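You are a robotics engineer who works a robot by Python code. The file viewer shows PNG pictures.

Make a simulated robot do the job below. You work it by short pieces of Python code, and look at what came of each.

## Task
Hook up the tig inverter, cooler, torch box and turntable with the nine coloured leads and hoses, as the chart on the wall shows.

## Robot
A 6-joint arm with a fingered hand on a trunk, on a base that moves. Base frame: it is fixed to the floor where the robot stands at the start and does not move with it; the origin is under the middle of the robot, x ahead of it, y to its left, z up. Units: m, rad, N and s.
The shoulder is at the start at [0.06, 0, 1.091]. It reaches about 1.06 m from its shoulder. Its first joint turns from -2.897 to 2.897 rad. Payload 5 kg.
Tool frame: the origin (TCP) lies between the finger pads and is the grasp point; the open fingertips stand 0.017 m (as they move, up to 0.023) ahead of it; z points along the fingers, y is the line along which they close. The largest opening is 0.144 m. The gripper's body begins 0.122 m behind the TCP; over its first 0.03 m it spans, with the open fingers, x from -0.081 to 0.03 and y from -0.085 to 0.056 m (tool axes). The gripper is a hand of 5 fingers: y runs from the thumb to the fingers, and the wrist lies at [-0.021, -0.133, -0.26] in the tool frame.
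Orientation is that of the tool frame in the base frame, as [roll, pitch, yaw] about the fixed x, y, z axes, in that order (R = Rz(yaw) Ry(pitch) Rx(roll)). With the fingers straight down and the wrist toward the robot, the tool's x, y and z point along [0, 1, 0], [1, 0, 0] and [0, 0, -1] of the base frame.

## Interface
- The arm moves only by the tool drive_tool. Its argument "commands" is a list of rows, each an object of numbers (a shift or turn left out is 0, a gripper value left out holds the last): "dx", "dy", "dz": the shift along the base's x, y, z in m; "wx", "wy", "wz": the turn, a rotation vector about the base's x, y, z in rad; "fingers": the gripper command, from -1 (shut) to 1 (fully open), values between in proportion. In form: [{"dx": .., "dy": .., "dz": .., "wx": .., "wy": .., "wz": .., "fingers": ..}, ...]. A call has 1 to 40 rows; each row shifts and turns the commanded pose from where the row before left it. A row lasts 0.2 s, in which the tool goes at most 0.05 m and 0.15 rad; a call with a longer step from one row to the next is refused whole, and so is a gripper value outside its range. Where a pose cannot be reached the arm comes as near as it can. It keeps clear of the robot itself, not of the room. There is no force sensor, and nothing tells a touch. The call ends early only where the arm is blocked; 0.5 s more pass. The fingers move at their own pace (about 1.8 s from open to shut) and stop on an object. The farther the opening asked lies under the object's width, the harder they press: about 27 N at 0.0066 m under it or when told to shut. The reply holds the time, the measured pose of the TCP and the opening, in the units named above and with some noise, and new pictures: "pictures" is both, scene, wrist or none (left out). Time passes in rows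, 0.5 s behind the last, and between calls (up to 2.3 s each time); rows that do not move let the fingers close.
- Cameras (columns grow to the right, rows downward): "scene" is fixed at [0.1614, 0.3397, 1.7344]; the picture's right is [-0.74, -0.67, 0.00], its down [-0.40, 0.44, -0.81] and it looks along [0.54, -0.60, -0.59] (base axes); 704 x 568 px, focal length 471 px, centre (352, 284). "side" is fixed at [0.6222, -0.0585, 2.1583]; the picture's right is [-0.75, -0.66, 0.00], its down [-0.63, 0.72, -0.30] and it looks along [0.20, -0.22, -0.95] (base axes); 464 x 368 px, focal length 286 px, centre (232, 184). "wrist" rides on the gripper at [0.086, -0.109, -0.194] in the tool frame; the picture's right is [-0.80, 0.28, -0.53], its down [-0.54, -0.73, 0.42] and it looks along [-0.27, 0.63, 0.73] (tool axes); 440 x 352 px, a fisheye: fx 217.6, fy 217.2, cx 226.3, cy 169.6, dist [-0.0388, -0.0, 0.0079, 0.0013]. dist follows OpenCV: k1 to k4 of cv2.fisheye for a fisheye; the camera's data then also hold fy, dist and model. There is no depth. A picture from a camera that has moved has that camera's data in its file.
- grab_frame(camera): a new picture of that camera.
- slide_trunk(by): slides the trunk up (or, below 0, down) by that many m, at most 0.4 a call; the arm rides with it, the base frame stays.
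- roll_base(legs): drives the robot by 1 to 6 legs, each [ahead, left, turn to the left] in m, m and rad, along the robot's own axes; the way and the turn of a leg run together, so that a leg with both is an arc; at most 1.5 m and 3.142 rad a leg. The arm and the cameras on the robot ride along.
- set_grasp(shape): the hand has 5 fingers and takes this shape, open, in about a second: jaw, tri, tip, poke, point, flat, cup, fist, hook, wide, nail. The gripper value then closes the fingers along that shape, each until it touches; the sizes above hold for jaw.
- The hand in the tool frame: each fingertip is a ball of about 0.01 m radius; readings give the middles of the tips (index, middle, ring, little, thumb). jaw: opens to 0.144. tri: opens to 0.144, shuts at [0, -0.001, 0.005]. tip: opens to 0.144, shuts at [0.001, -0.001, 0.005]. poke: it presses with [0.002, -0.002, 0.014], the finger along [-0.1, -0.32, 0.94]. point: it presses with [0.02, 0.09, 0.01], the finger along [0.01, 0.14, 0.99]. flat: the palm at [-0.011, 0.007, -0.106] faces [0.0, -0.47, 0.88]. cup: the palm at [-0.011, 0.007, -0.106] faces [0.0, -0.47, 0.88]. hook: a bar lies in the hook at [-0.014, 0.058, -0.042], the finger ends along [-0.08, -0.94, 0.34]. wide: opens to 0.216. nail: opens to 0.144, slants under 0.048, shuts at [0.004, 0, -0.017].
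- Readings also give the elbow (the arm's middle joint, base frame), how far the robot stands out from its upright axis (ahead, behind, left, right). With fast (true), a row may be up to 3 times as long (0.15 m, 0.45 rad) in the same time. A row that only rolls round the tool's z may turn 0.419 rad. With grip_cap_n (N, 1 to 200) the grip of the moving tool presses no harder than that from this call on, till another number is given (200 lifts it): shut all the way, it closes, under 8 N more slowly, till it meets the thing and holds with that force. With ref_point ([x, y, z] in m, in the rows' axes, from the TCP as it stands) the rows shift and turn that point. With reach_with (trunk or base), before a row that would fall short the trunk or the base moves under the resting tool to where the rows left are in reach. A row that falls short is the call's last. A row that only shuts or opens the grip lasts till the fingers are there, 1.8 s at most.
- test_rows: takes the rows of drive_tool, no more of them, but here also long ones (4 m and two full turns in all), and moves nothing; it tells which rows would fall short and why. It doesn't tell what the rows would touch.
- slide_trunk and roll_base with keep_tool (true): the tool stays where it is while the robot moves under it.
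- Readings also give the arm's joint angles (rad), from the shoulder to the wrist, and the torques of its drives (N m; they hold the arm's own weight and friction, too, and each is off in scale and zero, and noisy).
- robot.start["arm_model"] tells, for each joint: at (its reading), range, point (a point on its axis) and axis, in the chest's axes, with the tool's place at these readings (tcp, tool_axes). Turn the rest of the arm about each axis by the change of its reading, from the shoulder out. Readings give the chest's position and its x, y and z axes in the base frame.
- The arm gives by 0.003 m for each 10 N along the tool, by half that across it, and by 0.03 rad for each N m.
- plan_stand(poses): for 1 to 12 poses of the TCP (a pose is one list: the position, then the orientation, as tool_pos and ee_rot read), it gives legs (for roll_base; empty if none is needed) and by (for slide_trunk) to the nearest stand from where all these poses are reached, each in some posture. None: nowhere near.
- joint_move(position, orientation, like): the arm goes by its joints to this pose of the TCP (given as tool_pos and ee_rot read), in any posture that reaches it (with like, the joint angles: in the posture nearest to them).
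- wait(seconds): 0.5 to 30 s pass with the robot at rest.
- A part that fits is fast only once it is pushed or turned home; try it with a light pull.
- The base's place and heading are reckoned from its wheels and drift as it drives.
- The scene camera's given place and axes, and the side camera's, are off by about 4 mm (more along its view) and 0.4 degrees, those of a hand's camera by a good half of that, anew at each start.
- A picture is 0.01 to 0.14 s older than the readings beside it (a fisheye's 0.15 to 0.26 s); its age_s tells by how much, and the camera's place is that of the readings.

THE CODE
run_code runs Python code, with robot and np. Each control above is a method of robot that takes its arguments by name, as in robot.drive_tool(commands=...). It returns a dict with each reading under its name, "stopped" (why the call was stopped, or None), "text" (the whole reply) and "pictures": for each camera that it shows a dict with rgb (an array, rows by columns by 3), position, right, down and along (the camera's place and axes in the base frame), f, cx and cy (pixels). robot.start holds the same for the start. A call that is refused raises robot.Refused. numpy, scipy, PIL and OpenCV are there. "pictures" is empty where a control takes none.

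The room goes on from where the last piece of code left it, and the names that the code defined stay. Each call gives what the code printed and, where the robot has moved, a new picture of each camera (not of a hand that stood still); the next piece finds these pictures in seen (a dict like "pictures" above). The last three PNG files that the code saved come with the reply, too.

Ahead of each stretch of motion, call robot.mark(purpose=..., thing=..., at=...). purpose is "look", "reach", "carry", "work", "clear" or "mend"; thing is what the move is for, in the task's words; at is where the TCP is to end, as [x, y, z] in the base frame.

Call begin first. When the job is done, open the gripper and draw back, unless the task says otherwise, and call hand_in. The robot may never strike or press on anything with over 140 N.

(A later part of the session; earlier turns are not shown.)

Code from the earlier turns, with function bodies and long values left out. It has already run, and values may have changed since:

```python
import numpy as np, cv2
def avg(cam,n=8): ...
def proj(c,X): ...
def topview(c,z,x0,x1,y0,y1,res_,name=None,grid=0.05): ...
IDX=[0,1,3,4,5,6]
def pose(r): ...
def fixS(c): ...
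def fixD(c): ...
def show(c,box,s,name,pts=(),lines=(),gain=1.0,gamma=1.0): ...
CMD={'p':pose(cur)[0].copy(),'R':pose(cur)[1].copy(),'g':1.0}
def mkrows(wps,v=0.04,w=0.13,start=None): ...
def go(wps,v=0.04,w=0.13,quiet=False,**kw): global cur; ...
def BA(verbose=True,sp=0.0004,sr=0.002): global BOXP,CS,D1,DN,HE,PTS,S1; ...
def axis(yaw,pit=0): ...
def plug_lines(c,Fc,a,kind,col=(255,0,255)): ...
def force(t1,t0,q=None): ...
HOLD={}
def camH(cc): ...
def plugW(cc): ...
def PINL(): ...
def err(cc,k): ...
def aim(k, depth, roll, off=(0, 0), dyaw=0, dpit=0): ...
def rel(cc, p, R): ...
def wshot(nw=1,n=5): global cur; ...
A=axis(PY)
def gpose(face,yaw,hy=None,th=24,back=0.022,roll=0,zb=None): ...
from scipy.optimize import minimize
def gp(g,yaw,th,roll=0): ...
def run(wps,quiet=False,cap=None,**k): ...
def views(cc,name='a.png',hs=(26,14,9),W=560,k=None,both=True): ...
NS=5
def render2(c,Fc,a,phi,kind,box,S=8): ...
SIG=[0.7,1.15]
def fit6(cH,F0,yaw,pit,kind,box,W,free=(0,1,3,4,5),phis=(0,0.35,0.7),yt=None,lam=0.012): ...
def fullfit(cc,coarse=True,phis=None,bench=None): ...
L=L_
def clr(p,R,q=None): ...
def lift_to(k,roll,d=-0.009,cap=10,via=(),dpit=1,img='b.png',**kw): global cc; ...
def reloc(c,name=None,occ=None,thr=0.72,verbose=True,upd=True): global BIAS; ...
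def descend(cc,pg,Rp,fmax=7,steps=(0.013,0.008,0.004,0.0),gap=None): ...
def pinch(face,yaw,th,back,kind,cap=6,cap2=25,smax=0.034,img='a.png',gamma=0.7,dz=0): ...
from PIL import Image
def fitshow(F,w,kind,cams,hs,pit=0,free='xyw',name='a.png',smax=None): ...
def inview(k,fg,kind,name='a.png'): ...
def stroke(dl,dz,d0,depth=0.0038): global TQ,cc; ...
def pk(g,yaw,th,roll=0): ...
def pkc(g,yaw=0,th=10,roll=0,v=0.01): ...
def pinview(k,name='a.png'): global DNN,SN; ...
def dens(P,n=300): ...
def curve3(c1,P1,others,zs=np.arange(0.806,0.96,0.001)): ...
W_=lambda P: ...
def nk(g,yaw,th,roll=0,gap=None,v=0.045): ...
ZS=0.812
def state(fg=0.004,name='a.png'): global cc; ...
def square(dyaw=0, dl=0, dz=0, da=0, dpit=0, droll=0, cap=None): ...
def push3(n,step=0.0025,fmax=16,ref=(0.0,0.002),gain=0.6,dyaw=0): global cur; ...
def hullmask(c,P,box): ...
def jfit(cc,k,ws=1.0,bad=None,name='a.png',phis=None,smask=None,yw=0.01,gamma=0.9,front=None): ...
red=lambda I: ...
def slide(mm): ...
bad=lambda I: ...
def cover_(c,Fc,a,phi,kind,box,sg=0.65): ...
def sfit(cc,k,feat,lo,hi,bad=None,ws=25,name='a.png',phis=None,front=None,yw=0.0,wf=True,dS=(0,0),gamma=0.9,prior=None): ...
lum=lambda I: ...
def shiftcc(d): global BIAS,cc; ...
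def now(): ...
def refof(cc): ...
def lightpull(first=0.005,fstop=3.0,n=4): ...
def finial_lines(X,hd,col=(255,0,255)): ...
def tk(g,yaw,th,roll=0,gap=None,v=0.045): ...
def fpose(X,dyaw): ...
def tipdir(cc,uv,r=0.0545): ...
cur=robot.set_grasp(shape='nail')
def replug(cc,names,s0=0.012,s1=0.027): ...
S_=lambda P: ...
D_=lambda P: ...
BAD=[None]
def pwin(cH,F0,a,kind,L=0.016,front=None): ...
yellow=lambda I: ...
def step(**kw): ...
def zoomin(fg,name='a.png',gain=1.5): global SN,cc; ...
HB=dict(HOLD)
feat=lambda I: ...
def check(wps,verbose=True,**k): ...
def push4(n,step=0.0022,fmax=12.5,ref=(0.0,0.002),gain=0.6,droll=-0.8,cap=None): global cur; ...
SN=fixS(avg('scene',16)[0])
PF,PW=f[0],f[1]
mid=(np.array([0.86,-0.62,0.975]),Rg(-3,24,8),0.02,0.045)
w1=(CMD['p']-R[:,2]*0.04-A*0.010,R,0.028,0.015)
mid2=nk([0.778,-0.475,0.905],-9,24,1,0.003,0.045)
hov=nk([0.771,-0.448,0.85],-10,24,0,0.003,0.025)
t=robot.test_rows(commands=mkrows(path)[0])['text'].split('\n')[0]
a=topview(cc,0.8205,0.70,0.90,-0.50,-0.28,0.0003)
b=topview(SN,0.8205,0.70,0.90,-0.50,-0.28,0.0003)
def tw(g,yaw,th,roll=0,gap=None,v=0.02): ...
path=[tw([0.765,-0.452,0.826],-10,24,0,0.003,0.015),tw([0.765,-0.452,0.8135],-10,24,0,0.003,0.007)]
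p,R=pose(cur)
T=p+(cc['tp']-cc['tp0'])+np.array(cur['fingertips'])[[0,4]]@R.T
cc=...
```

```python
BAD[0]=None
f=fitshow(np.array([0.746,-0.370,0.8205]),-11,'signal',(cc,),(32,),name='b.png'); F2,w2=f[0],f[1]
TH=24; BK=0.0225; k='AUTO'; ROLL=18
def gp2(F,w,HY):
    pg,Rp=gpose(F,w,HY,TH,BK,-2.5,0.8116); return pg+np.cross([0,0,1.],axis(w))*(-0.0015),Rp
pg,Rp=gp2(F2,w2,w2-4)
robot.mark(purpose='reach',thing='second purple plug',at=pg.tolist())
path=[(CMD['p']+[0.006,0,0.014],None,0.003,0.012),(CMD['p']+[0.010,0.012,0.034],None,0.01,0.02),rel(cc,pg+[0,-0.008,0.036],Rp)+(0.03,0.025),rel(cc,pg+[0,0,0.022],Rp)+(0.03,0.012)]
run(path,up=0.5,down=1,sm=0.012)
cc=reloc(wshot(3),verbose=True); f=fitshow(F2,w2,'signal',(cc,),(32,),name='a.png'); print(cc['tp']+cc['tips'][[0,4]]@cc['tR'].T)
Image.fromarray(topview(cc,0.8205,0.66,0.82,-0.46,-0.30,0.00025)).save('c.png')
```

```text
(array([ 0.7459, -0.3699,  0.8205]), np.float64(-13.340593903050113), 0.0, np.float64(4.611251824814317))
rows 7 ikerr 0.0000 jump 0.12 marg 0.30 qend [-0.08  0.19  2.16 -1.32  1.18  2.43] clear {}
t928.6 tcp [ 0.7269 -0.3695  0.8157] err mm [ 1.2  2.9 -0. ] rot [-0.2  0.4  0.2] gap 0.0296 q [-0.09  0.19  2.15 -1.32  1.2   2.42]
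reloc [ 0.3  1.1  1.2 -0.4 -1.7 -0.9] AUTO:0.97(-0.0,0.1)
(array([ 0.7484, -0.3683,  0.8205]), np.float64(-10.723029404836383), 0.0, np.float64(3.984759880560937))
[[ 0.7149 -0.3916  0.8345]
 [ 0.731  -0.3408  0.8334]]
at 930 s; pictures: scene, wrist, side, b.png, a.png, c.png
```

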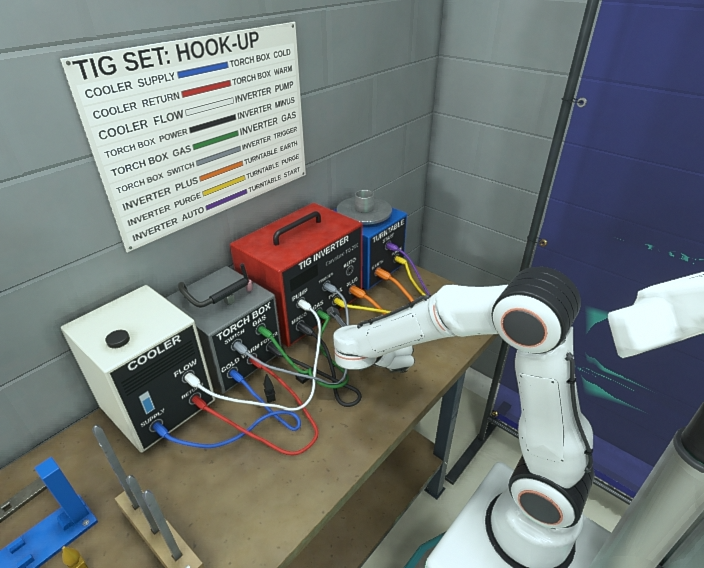

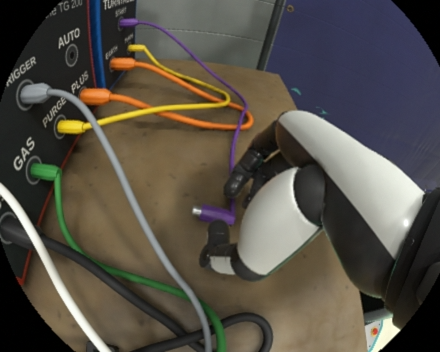

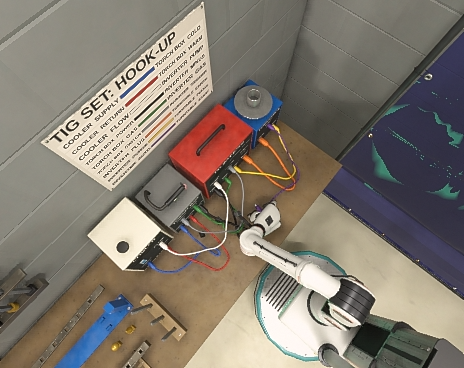

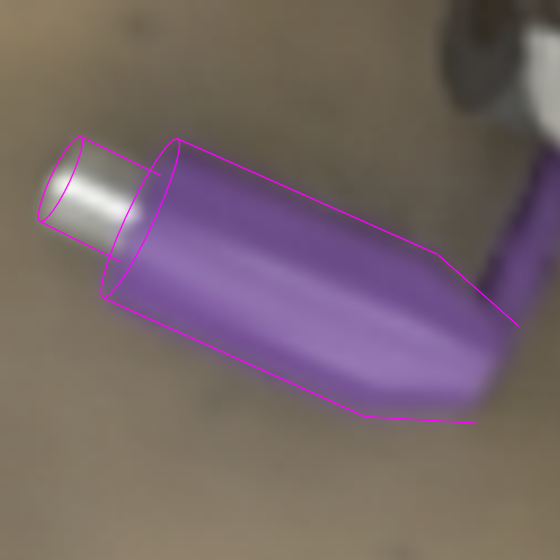

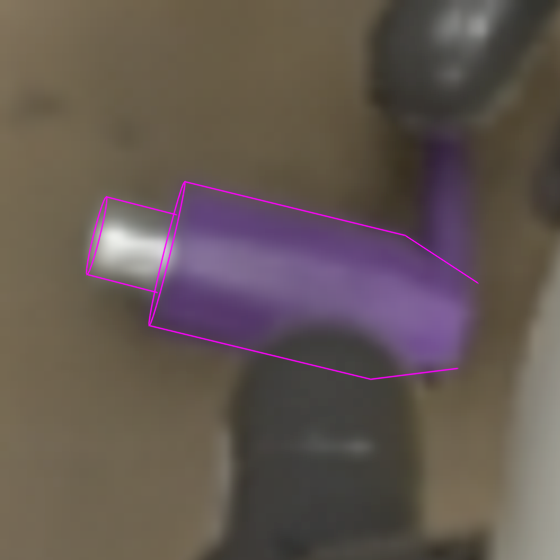

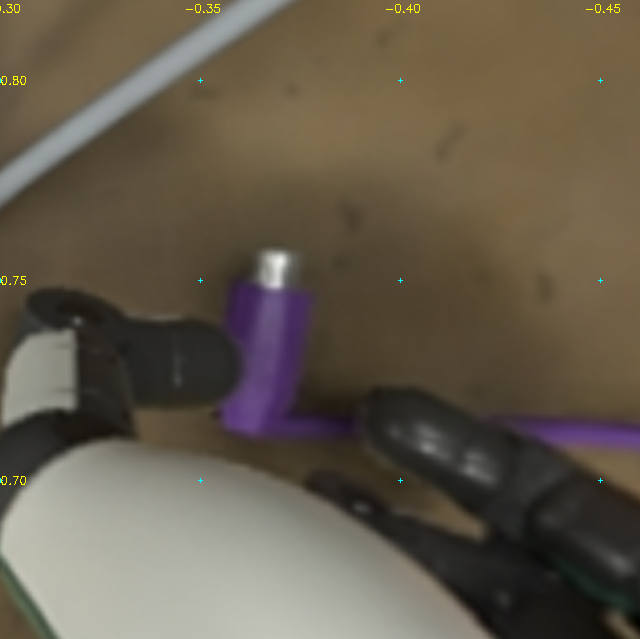

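```python
F2,w2=f[0],-10.2
H_keep=dict(HOLD); print(HB)
for yw_ in (-2,0,3):
    HOLD.update(F=np.array(HB['F']).copy(),yaw=yw_,pit=3.0)
    for RL in (10,18):
        p_,R_=aim('AUTO',PINL()+0.004,RL); print(yw_,RL,clr(p_,R_,np.array(cur['joint angles']))[1:],np.round(clr(p_,R_,np.array(cur['joint angles']))[0][IDX],2))
HOLD.update(H_keep)
BK=0.022; pg,Rp=gp2(F2,w2,w2-1)
t0=cc['tq']; fw=axis(w2)
path=[rel(cc,pg+fw*0.005+[0,0,0.008],Rp)+(0.027,0.008),rel(cc,pg+fw*0.005+[0,0,0.002],Rp)+(0.027,0.006)]
print(check(path)); go(path,quiet=True)
tp,tR=pose(cur); print(force(cur['joint torques'],t0),(tp+(cc['tp']-cc['tp0'])+np.array(cur['fingertips'])[[0,4]]@tR.T))
cc=reloc(wshot(3),verbose=True); f=fitshow(F2,w2,'signal',(cc,),(32,),name='a.png',smax=0.02); print(cc['tp']+cc['tips'][[0,4]]@cc['tR'].T)
```

```text
{'th': 24, 'kind': 'signal', 'F': array([0.0162, 0.0039, 0.0178]), 'yaw': np.float64(3.988230559420347), 'pit': np.float64(0.1939413012536278), 'back': np.float64(0.01939615804097561), 'phi': np.float64(0.8040172651990393), 'zb': 0.0028, 'dyaw': 1}
-2 10 (np.float64(9.404072330863538e-14), 'knuckle-inv', 19) [ 0.31  0.53  1.29 -0.72  1.04  1.3 ]
-2 18 (np.float64(3.309956092410776e-11), 'knuckle-tt', 20) [ 0.36  0.56  1.22 -0.55  1.11  1.14]
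0 10 (np.float64(6.4818692804702e-13), 'thumb-inv', 20) [ 0.3   0.54  1.28 -0.75  1.08  1.33]
0 18 (np.float64(7.688045656224383e-12), 'thumb-inv', 20) [ 0.35  0.57  1.2  -0.58  1.14  1.18]
3 10 (np.float64(4.160225562868839e-12), 'thumb-inv', 18) [ 0.29  0.55  1.25 -0.79  1.13  1.37]
3 18 (np.float64(1.1244400657403415e-10), 'thumb-inv', 18) [ 0.34  0.58  1.18 -0.63  1.2   1.23]
rows 4 ikerr 0.0000 jump 0.05 marg 0.37 qend [-0.06  0.2   2.2  -1.37  1.05  2.47] clear {}
True
[-0.6  1.2  0.7] [[ 0.7261 -0.3915  0.816 ]
 [ 0.7348 -0.3417  0.8157]]
reloc [ 0.4  1.3  1.  -0.5 -1.1 -0.2] AUTO:0.97(0.0,0.1)
(array([ 0.7472, -0.3678,  0.8205]), np.float64(-12.764432640317786), 0.0, np.float64(4.628976665902997))
[[ 0.7258 -0.3914  0.8161]
 [ 0.7348 -0.341   0.8152]]
at 933 s; pictures: scene, wrist, side, a.png
```

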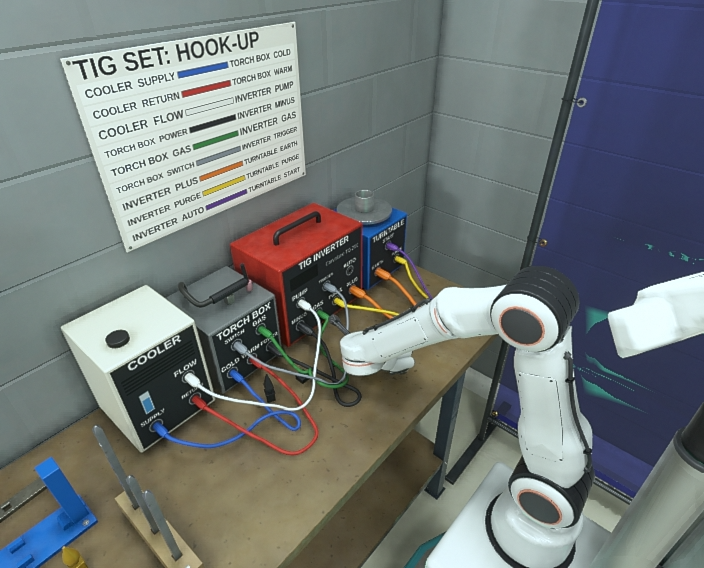

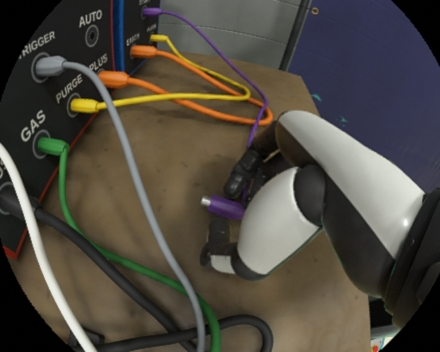

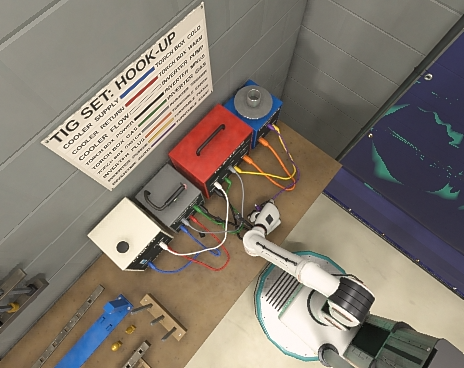

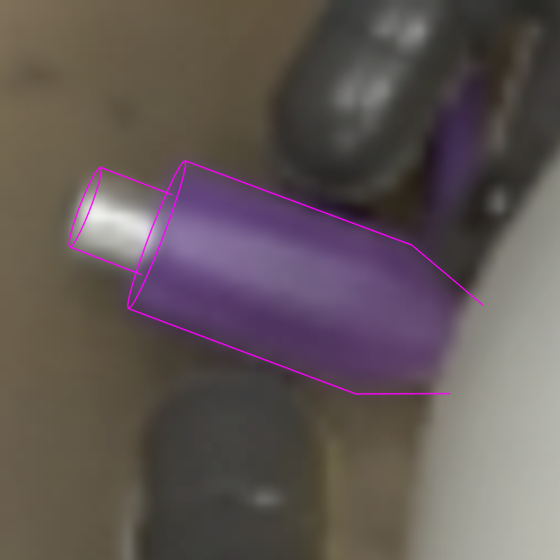

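```python
F2,w2=f[0],-12.3
BK=0.0200; pg,Rp=gp2(F2,w2,w2-0.5)
descend(cc,pg,Rp,steps=(0.0005,),fmax=3)
tp,tR=pose(cur); z=(tp+(cc['tp']-cc['tp0'])+np.array(cur['fingertips'])[[0,4]]@tR.T); print(z)
dz=np.clip(0.8126-z[:,2].mean(),-0.002,0.001); print(dz)
robot.mark(purpose='reach',thing='second purple plug',at=pg.tolist())
c1=pinch(F2,w2,TH,BK,'signal',cap=6,cap2=22,smax=0.03,dz=dz if abs(dz)>0.0008 else 0); cc=c1; print(cc['tips'][[0,4]])
```

```text
[ 0.  -0.5  2.1] [0.8128 0.8118]
[[ 0.7212 -0.3887  0.8139]
 [ 0.7323 -0.3393  0.8129]]
-0.0007773634428065446
gap 0.0129 0.0122 tips z [0.8131 0.8127]
bench: dz bias -7.1 dyaw 5.1
bench: dz bias -7.1 dyaw 5.1
fit 3.31 F [15.9  8.4 24.7] yaw 7.9 (tips 2.7) pit 0.0 phi 48 contact [7.8 7.8] back 20.4 sink -7.8
[[ 0.0039  0.0149 -0.0162]
 [ 0.0028 -0.0188 -0.0177]]
at 936 s; pictures: scene, wrist, side, a.png
```

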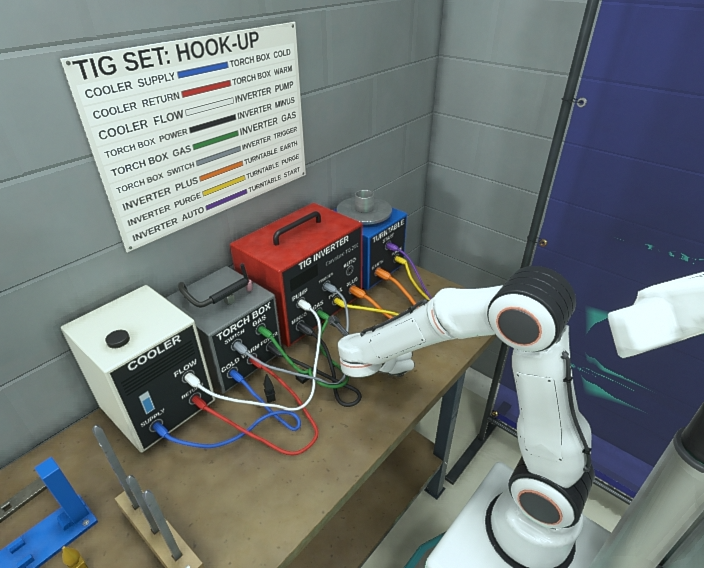

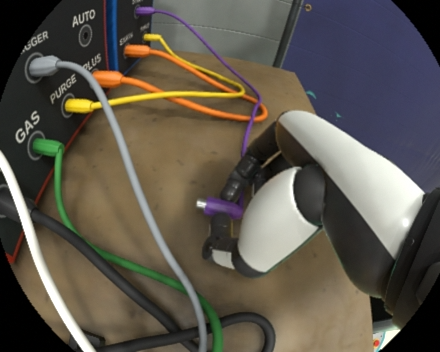

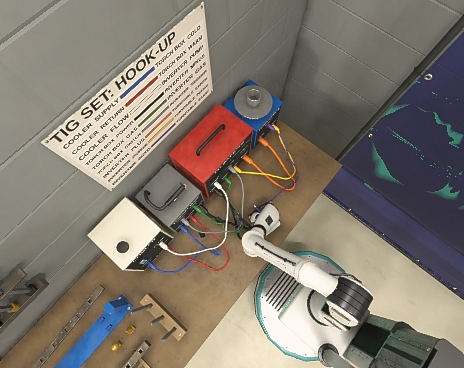

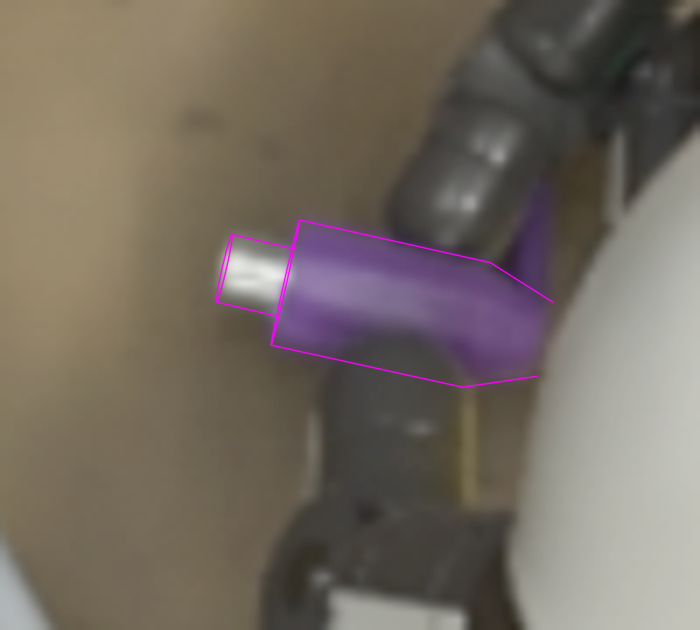

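```python
print(ZS)
cc=reloc(wshot(3,10),verbose=True)
fullfit(cc,False,bench=ZS+0.0003); print(cc['tips'][[0,4]],cc['gap']); print(cc['tp']+cc['tips'][[0,4]]@cc['tR'].T)
show(cc,(165,165,265,255),7,'a.png',lines=plug_lines(cc,*plugW(cc),'signal'),gamma=0.7);
```

```text
0.812
reloc [ 0.4  1.3  0.8 -0.4 -0.7 -0.1] AUTO:0.98(0.0,0.0)
bench: dz bias 1.5 dyaw 5.2
bench: dz bias 1.9 dyaw 6.0
fit 3.00 F [16.9  3.9 16.3] yaw 8.8 (tips 2.7) pit 0.0 phi 44 contact [8.  7.9] back 20.8 sink 0.5
[[ 0.0039  0.0149 -0.0162]
 [ 0.0028 -0.0188 -0.0177]] 0.0122
[[ 0.7244 -0.3793  0.8131]
 [ 0.7305 -0.3461  0.8127]]
at 938 s; pictures: scene, wrist, side, a.png
```

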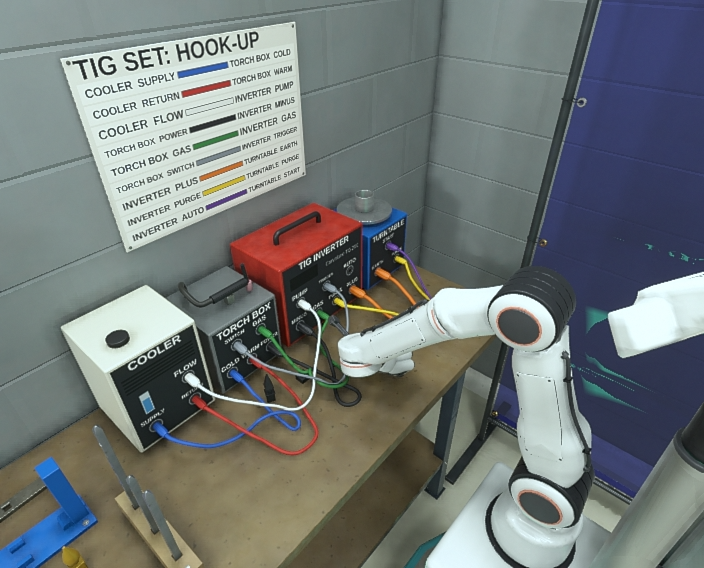

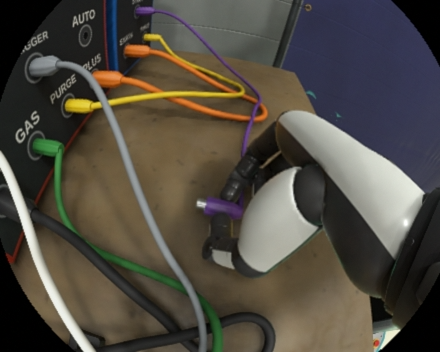

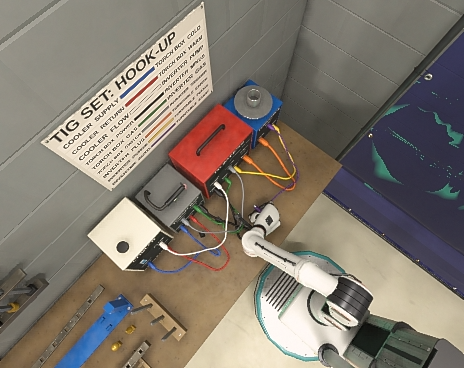

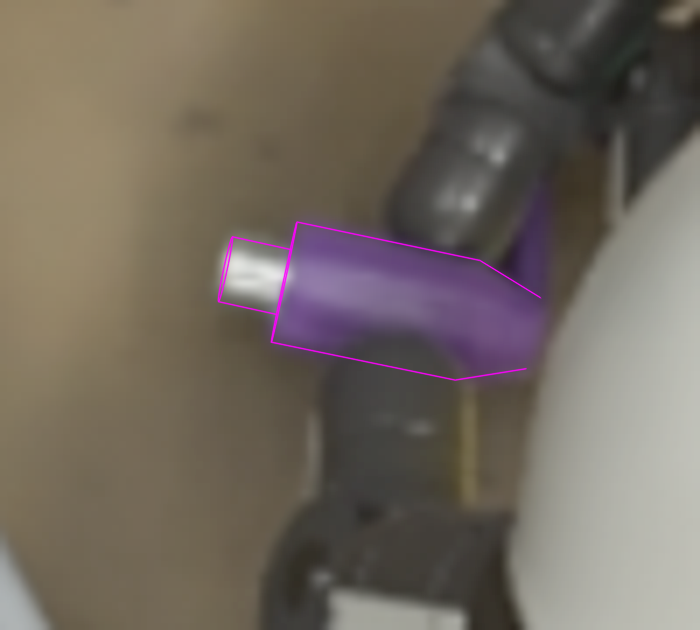

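```python
HOLD.update(zb=0.0015,dyaw=3); HB=dict(HOLD); k='AUTO'; ROLL=8
BAD[0]=lambda I:(I[...,0]-I[...,2]>55)&(I[...,0]>120)
via=[nk([0.735,-0.385,0.85],-12,24,0,-1,0.025),nk([0.775,-0.46,0.90],-10,24,3,-1,0.035),nk([0.85,-0.50,0.94],-8,24,6,-1,0.035)]
check(via+[rel(cc,*aim(k,PINL()+0.004,ROLL,dpit=-1))])
lift_to(k,ROLL,d=-0.013,cap=14,via=via,dpit=-1.5,zo=0.002,fit='full',thing='second purple plug to AUTO',nw=3)
SN=fixS(avg('scene',16)[0]); DNN=fixD(avg('side',10)[0]); views(cc,'a.png',hs=(30,15,10),W=500,k=k); print(cc['tips'][[0,4]])
```

```text
rows 11 ikerr 0.0000 jump 0.14 marg 0.39 qend [ 0.26  0.56  1.27 -0.9   1.16  1.54] clear {'thumb-inv': 14}
rings 0 corr [0.4 1.4 0.5] gap 0.0116 fit 3.88 F [17.1  3.4 15.1] yaw 6.2 (tips 2.8) pit 3.0 phi 46 contact [8.1 8.1] back 20.9 sink 2.3
AUTO tip depth -11.5 left -1.6 up -3.4 mm | yaw -2.7 pit 1.2 | face gap 20.3
[[ 0.0035  0.0151 -0.0152]
 [ 0.0028 -0.0188 -0.0177]]
at 942 s; pictures: scene, wrist, side, b.png, a.png
```

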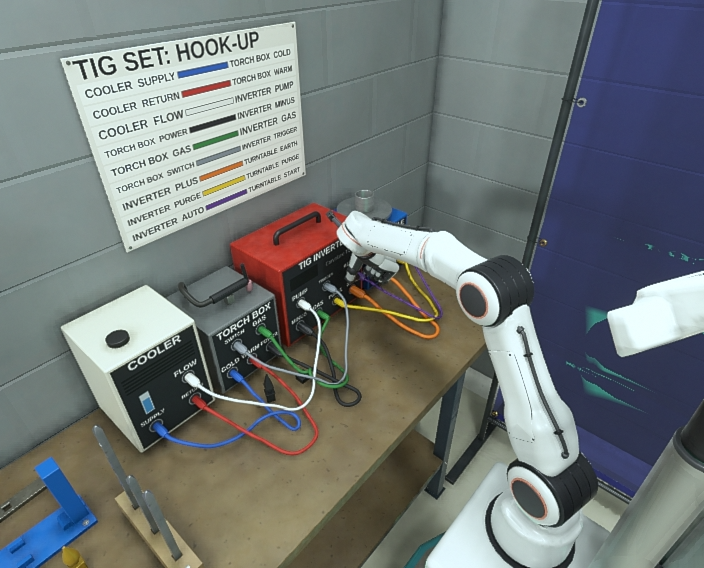

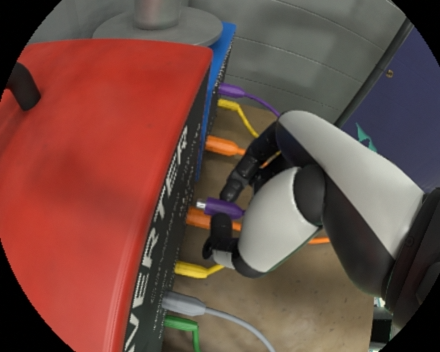

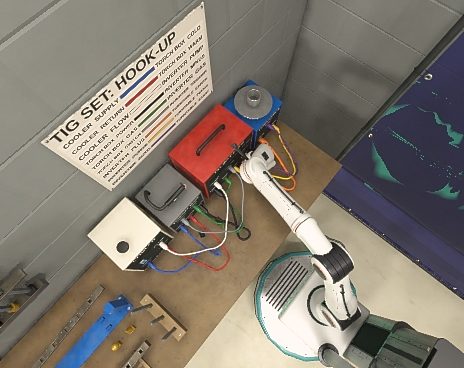

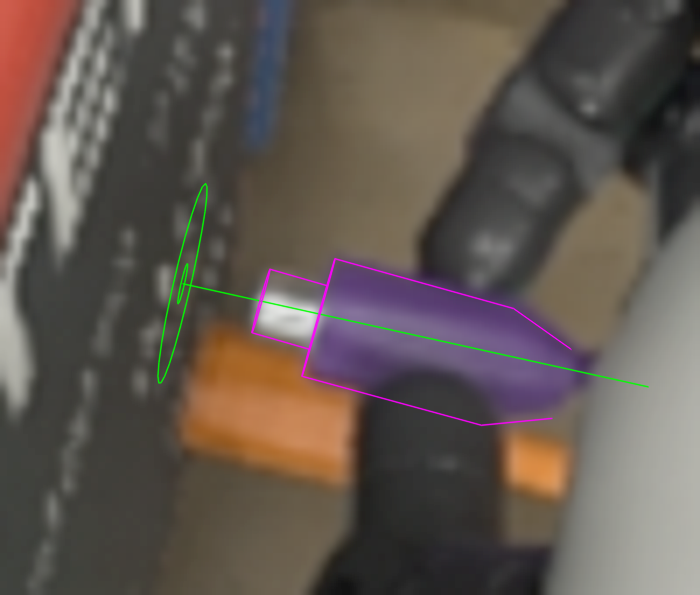

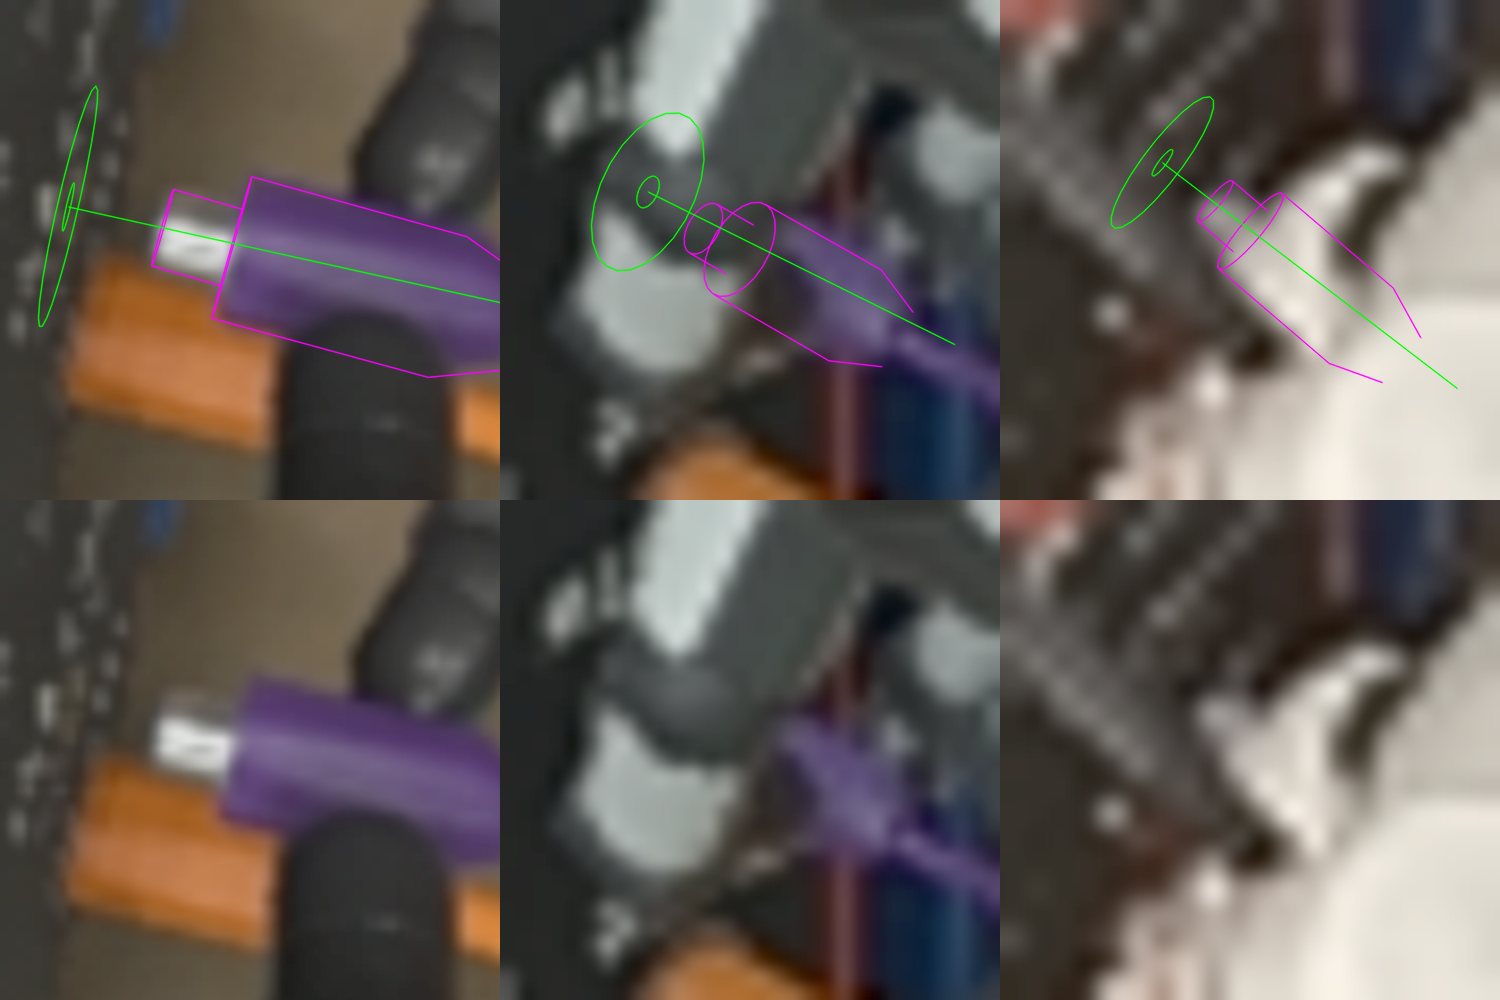

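```python
cc=reloc(wshot(1,14),verbose=True,upd=False); SN=fixS(avg('scene',24)[0])
replug(cc,['TRIGGER','PLUS','IPURGE','IGAS','EARTH','START'])
H_A=dict(HOLD)
fullfit(cc,False,(HOLD['phi'],)); err(cc,k)
bad=lambda I:(I[...,0]-I[...,2]>40)&(I[...,0]>100)&(I[...,0]-I[...,1]>25)
sfit(cc,k,feat,6,45,bad=bad,ws=25,name='b.png')
cH=camH(cc); F,w,p=HOLD['F'],HOLD['yaw'],HOLD['pit']
box,W=pwin(cH,F,axis(w,p),'signal',L=0.02); W&=cv2.dilate(bad(cc['rgb'][box[1]:box[3],box[0]:box[2]].astype(float)).astype(np.uint8),np.ones((4,4),np.uint8))==0
for pp in (-6,-3,0,3,6,9,12):
    r=fit6(cH,F,w,pp,'signal',box,W,free=(0,1,3,5),phis=(HOLD['phi'],))[0]
    print(pp,'%.3f'%r[0],(r[1]*1e3).round(1),round(r[2],1),round(np.degrees(r[4])))
v=cc['position']-PTS[k]; print('cam rel', v@A, v@L, v[2])
```

```text
reloc [0.4 1.4 0.5 0.  0.  0. ] 
TRIGGER -2.2 (10.7) | PLUS -3.0 (9.8) | IPURGE -0.6 (14.9) | IGAS -0.9 (10.4) | EARTH -0.6 (12.6) | START 0.8 (10.6) | 
fit 3.99 F [17.1  3.4 15.2] yaw 6.2 (tips 2.8) pit 3.1 phi 46 contact [8.1 8.1] back 20.9 sink 2.2
AUTO tip depth -11.5 left -1.5 up -3.3 mm | yaw -2.6 pit 1.2 | face gap 20.3
sfit 4.08 0.122 F [17.1  3.8 14.1] yaw 10.7 (tips 2.8) pit -0.2 phi 34 back 20.9 sink 2.1 I [-2.  2. 23. 36.]
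AUTO tip depth -11.5 left -0.3 up -4.8 mm | yaw 2.2 pit -1.4 | face gap 20.3
-6 3.587 [16.1  3.8 14.1] 8.5 43
-3 3.571 [16.6  3.8 14.1] 10.4 43
0 3.532 [17.   3.9 14.1] 10.1 36
3 3.567 [17.3  3.8 14.1] 10.6 36
6 3.374 [17.4  2.6 14.1] 7.7 44
9 3.537 [17.9  2.9 14.1] 11.1 44
12 3.581 [18.   2.8 14.1] 10.1 34
cam rel -0.018539650893177405 0.07960727499893094 0.20637055555530148
at 942 s; pictures: scene, wrist, side, b.png
```

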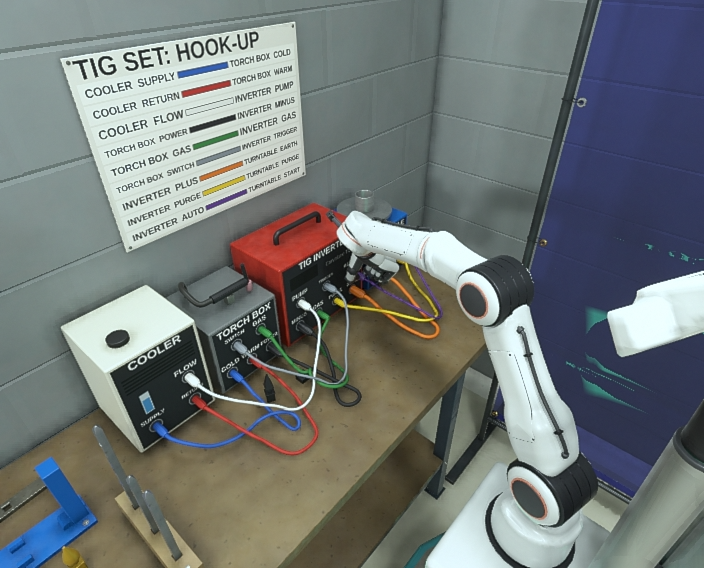

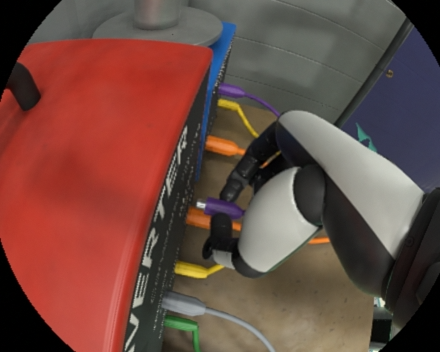

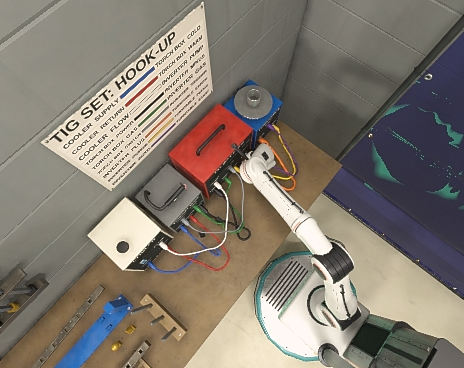

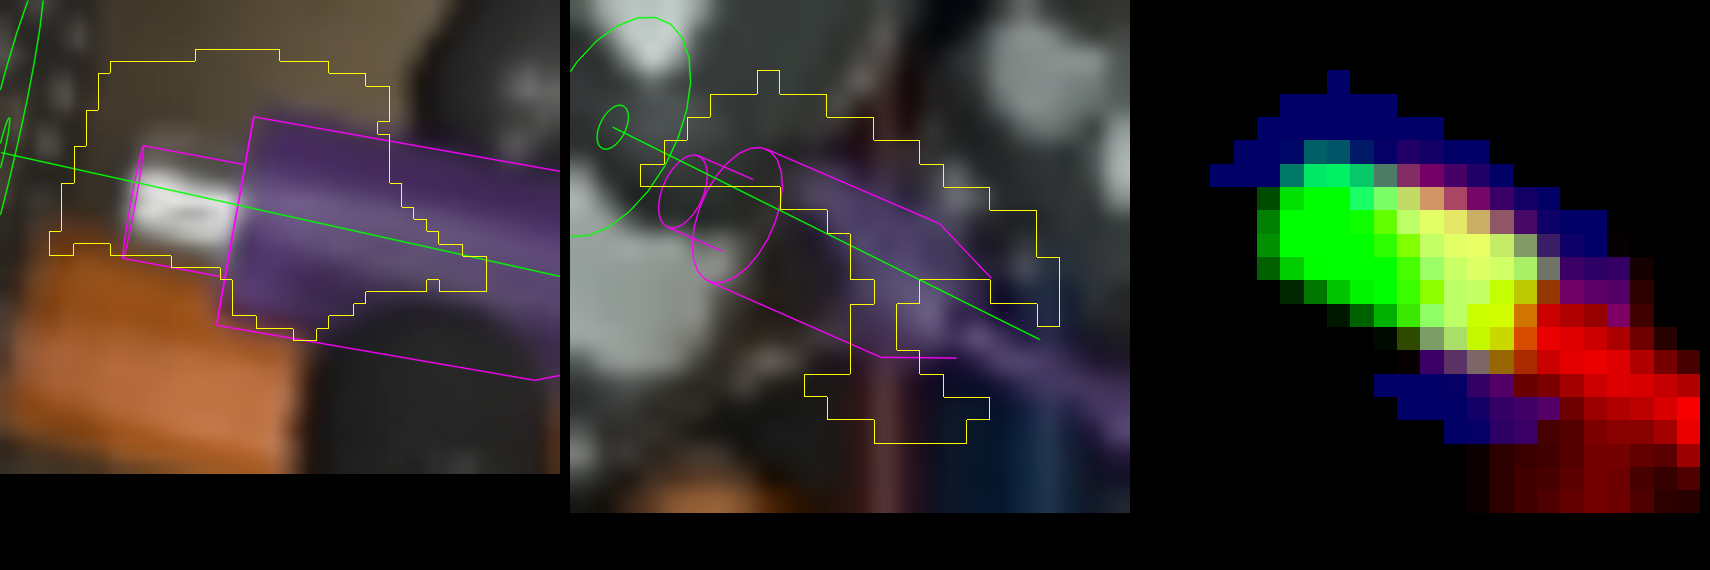

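```python
HOLD.update(H_A)
print(SIG,NS)
im=show(cc,(185,188,230,228),22,'a.png',gamma=0.8)
Fw,Aw=plugW(cc); u=proj(SN,Fw-Aw*0.02); print(u)
bx=(int(u[0])-12,int(u[1])-11,int(u[0])+12,int(u[1])+11)
a=show(SN,bx,28,None,gamma=0.7,gain=1.3); I=SN['rgb'][bx[1]:bx[3],bx[0]:bx[2]].astype(float); J=np.minimum(I[...,0]*1.25,I[...,2])-I[...,1]
np.set_printoptions(linewidth=220); print(J.round().astype(int))
Image.fromarray(np.hstack([a,show(SN,bx,28,None,gamma=0.7,gain=1.3,lines=plug_lines(SN,Fw,Aw,'signal'))])).save('b.png')
```

```text
[0.7, 1.15] 5
[360.2859 276.7251]
[[ -4  -4  -4  -4  -4  -2  -2  -1  -1  -2  -3  -3  -4  -3   0  -1  -2  -1   0  -2  -2  -3  -4  -4]
 [ -3  -3  -3  -3  -3  -2  -1  -2  -2  -2  -3  -4  -4  -3   0  -1  -2   1   0  -1  -2  -3  -4  -4]
 [  0  -1  -2  -3  -2  -1  -1  -1  -2  -3  -3  -4  -4  -3   0   2   2   0  -1  -2  -2  -3  -3  -4]
 [  0   0  -1  -1  -1   0  -1  -1  -3  -3  -4  -4  -4  -3   0   1   1  -1  -1  -2  -2  -2  -3  -3]
 [  0   0   0   0   0  -1  -1  -2  -4  -4  -4  -4  -3  -2   0   0   0   0   0  -1  -2  -3  -3  -3]
 [  0   0   1   0   0   0   0  -2  -3  -3  -1   1   0   0   0   0   0   0   0   0  -1  -2  -2  -2]
 [ -2   0   0   0   0  -1  -1  -2  -2   2   7  11   9   5   2   1   1   1   0   0   0   0  -1  -2]
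 [ -3  -1  -1   0  -1  -2  -2  -2  -1   7  18  26  24  17  11   6   3   1   1   1   1   0  -1  -2]
 [ -3  -3  -2  -2  -2  -3  -3  -3   0  10  25  32  31  28  18  15   9   3   2   1   2   1   0  -2]
 [ -3  -3  -2  -3  -4  -4  -4  -4  -1   8  18  28  29  30  26  22  17   8   3   2   3   3   1  -1]
 [ -3  -4  -4  -4  -5  -5  -5  -4  -2   3  12  20  29  28  30  25  20  10   7   6   4   4   3   1]
 [ -4  -4  -5  -5  -6  -6  -6  -5  -2   1   6  16  26  28  30  27  23  16  10  10   0   0   4   1]
 [ -4  -5  -6  -6  -6  -7  -6  -5  -4  -1   4  15  26  30  31  31  27  19   7   0  -4  -4   4   0]
 [ -4  -5  -5  -7  -7  -7  -7  -6  -4  -3   4  15  27  30  33  36  26  24  12   3   0  -1   4   1]
 [ -4  -5  -6  -6  -7  -7  -7  -7  -7  -4   2  13  25  32  34  32  28  35  26  14  11   6   6   5]
 [ -2  -3  -5  -6  -7  -7  -7  -7  -7  -5   0   7  15  20  25  19  14  20  28  28  26  20  15  12]
 [ -1  -2  -3  -5  -6  -6  -6  -6  -5  -4  -1   1   4   7  14  10   1   2   8  16  22  25  26  24]
 [ -1  -2  -2  -5  -6  -5  -5  -3  -3  -2  -2  -1  -1   3   9   6  -4  -6  -6  -2   6  13  26  32]
 [ -3  -2  -3  -4  -6  -4  -3  -2  -1  -1  -1  -1  -2   1   7   4  -5  -9 -13 -13  -7   1  14  32]
 [ -4  -3  -4  -6  -7  -8  -7  -5  -3  -2  -2  -2  -2   2   8   4  -7 -10 -14 -15 -12  -5   4  16]
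 [ -3  -4  -5 -10 -17 -20 -20 -15 -10  -6  -3  -2  -1   2   8   4  -6 -11 -14 -16 -12  -8  -1   5]
 [ -3  -5 -11 -21 -33 -39 -39 -33 -24 -16  -9  -5  -3   0   8   4  -7 -10 -14 -15 -12 -10  -4   2]]
at 942 s; pictures: a.png, b.png
```

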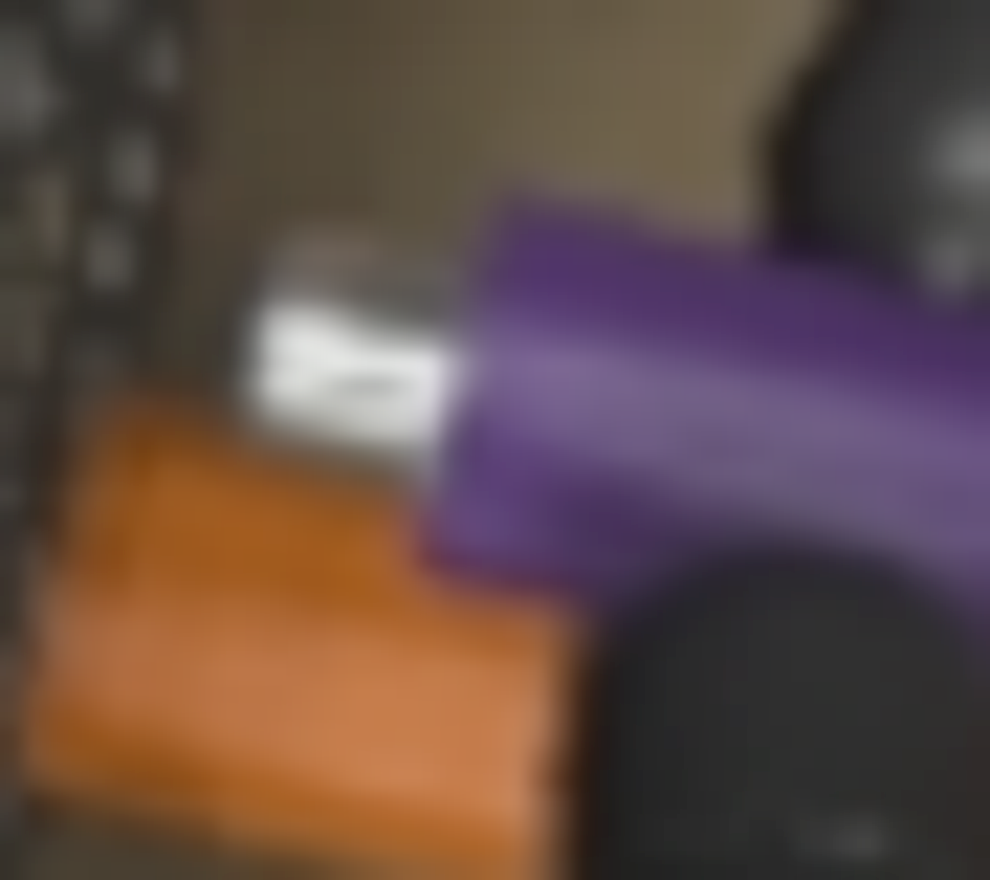

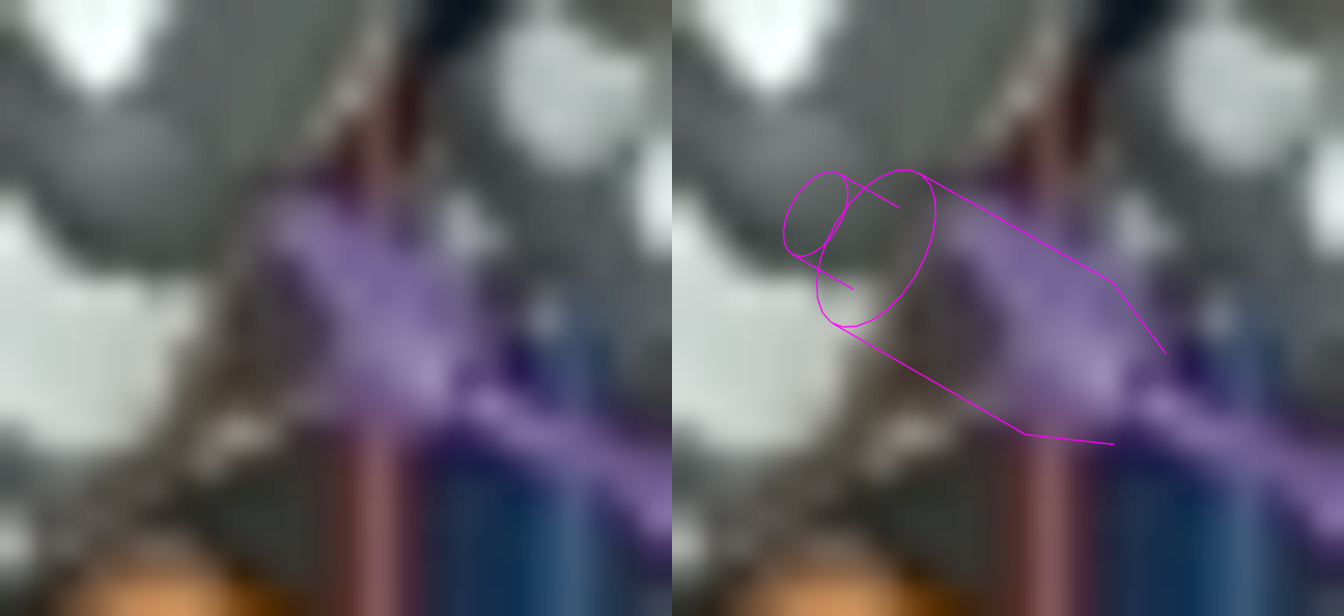

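```python
def pcostX(c,Fc,a,phi,kind,box,W,X=None,ret=False):
    x0,y0,x1,y1=box; h,w=y1-y0,x1-x0; I=c['rgb'][y0:y1,x0:x1].astype(np.float32); lab_=render2(c,Fc,a,phi,kind,box); K=15+NS
    if X is not None: lab_=np.where(lab_==0,np.where(X>0,K+X-1,0),lab_).astype(np.int64); K2=K+X.max()
    else: K2=K
    idx=(np.arange(h*8)//8)[:,None]*w+(np.arange(w*8)//8)[None,:]
    M=np.bincount((idx*K2+lab_).ravel(),minlength=h*w*K2).reshape(h,w,K2).astype(np.float32)/64
    M=np.concatenate([M[...,1:7]+M[...,7:13],M[...,13:]],-1); nb=M.shape[-1]; n0=nb-(K2-K)
    yy,xx=np.mgrid[0:h,0:w]/30.-0.7; rs=[];outs=[]
    for Y,sg,lam in ((0.6*I.mean(2)[...,None],SIG[0],0.12),(np.stack([0.7*(I[...,0]-I[...,1]),0.8*((I[...,0]+I[...,1])/2-I[...,2])],-1),SIG[1],0.5)):
        B=cv2.GaussianBlur(M,(7,7),sg); bg=1-B.sum(-1)
        B=np.concatenate([B,np.stack([bg*g for g in(1,xx,yy,xx*yy,xx*xx,yy*yy)],-1)],-1); Am=B[W]; y=Y[W]
        reg=np.zeros((nb,nb+6)); reg[:7,:7]=lam*(np.eye(7)-1/7); reg[7:n0,7:n0]=lam*(np.eye(n0-7)-1/(n0-7))
        x=np.linalg.solve(Am.T@Am+reg.T@reg+1e-6*np.eye(nb+6),Am.T@y); rs.append(Am@x-y)
        if ret: outs.append((B@x,Y))
    if ret: return np.concatenate([o[0] for o in outs],-1),np.concatenate([o[1] for o in outs],-1)
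    r=np.hstack(rs); return np.mean(np.sqrt(9+r**2).sum(1))-9
def scanpit(c,F,w,ph,X=None,box=None,W=None,ps=(-6,-3,0,3,6,9,12),p0=0):
    cH=camH(c); out=[]
    for pp in ps:
        def cost(x): return pcostX(cH,F+np.array([x[0],x[1],0])*1e-3,axis(w+0.52*(pp-p0)+2*x[2],pp),ph+0.3*x[3],'signal',box,W,X)
        x=np.zeros(4)
        for sc in (0.7,0.35,0.2): x=minimize(cost,x,method='Nelder-Mead',options=dict(initial_simplex=x+np.vstack([np.zeros(4),sc*np.eye(4)]),xatol=0.03,fatol=0.002)).x
        out.append((cost(x),F+np.array([x[0],x[1],0])*1e-3,w+0.52*(pp-p0)+2*x[2],pp,ph+0.3*x[3])); r=out[-1]; print(pp,'%.3f'%r[0],(r[1]*1e3).round(1),round(r[2],1),round(np.degrees(r[4])))
    return out
B0=BAD[0]; BAD[0]=None
box,W=pwin(camH(c1),HB['F'],axis(HB['yaw'],0),'signal'); print('bench'); ob=scanpit(c1,HB['F'],HB['yaw'],HB['phi'],None,box,W)
slide(1.5); cH=camH(cc); box,W=pwin(cH,HOLD['F'],axis(HOLD['yaw'],HOLD['pit']),'signal'); BAD[0]=B0
def poly(P):
    X=np.zeros(((box[3]-box[1])*8,(box[2]-box[0])*8),np.uint8); cv2.fillConvexPoly(X,np.round(((np.array(P)/22+[185,188]-box[:2])*8-0.5)*16).astype(np.int32),1,8,4); return X
X=poly([(100,385),(900,560),(900,1000),(0,900)])
print('now'); on=scanpit(cc,HOLD['F'],HOLD['yaw'],HOLD['phi'],X,box,W,p0=3)
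r=min(on,key=lambda r:r[0]); M,Y=pcostX(cH,r[1],axis(r[2],r[3]),r[4],'signal',box,W,X,True)
im=np.vstack([np.hstack([Z[...,0]*2*W,(Z[...,1]*2+100)*W,(Z[...,2]*2+100)*W]) for Z in (Y,M)]); Image.fromarray(cv2.resize(np.uint8(np.clip(im,0,255)),None,fx=12,fy=12,interpolation=cv2.INTER_NEAREST)).save('a.png')
```

```text
bench
-6 3.329 [16.1  3.9 16.3] 6.4 43
-3 3.209 [16.5  3.9 16.3] 7.5 45
0 3.125 [16.8  4.  16.3] 8.2 45
3 3.072 [17.   4.  16.3] 10.0 45
6 3.161 [17.2  4.  16.3] 11.6 44
9 3.317 [17.6  3.9 16.3] 12.2 44
12 3.562 [17.9  4.  16.3] 14.4 43
now
-6 5.343 [16.   4.6 16.6] 6.1 48
-3 5.221 [16.3  4.6 16.6] 7.2 48
0 5.096 [16.7  4.8 16.6] 8.8 51
3 5.073 [17.   4.6 16.6] 9.8 48
6 5.180 [17.3  4.5 16.6] 12.9 47
9 5.407 [17.6  4.6 16.6] 14.1 47
12 5.727 [18.   4.7 16.6] 16.7 45
at 942 s; pictures: a.png
```

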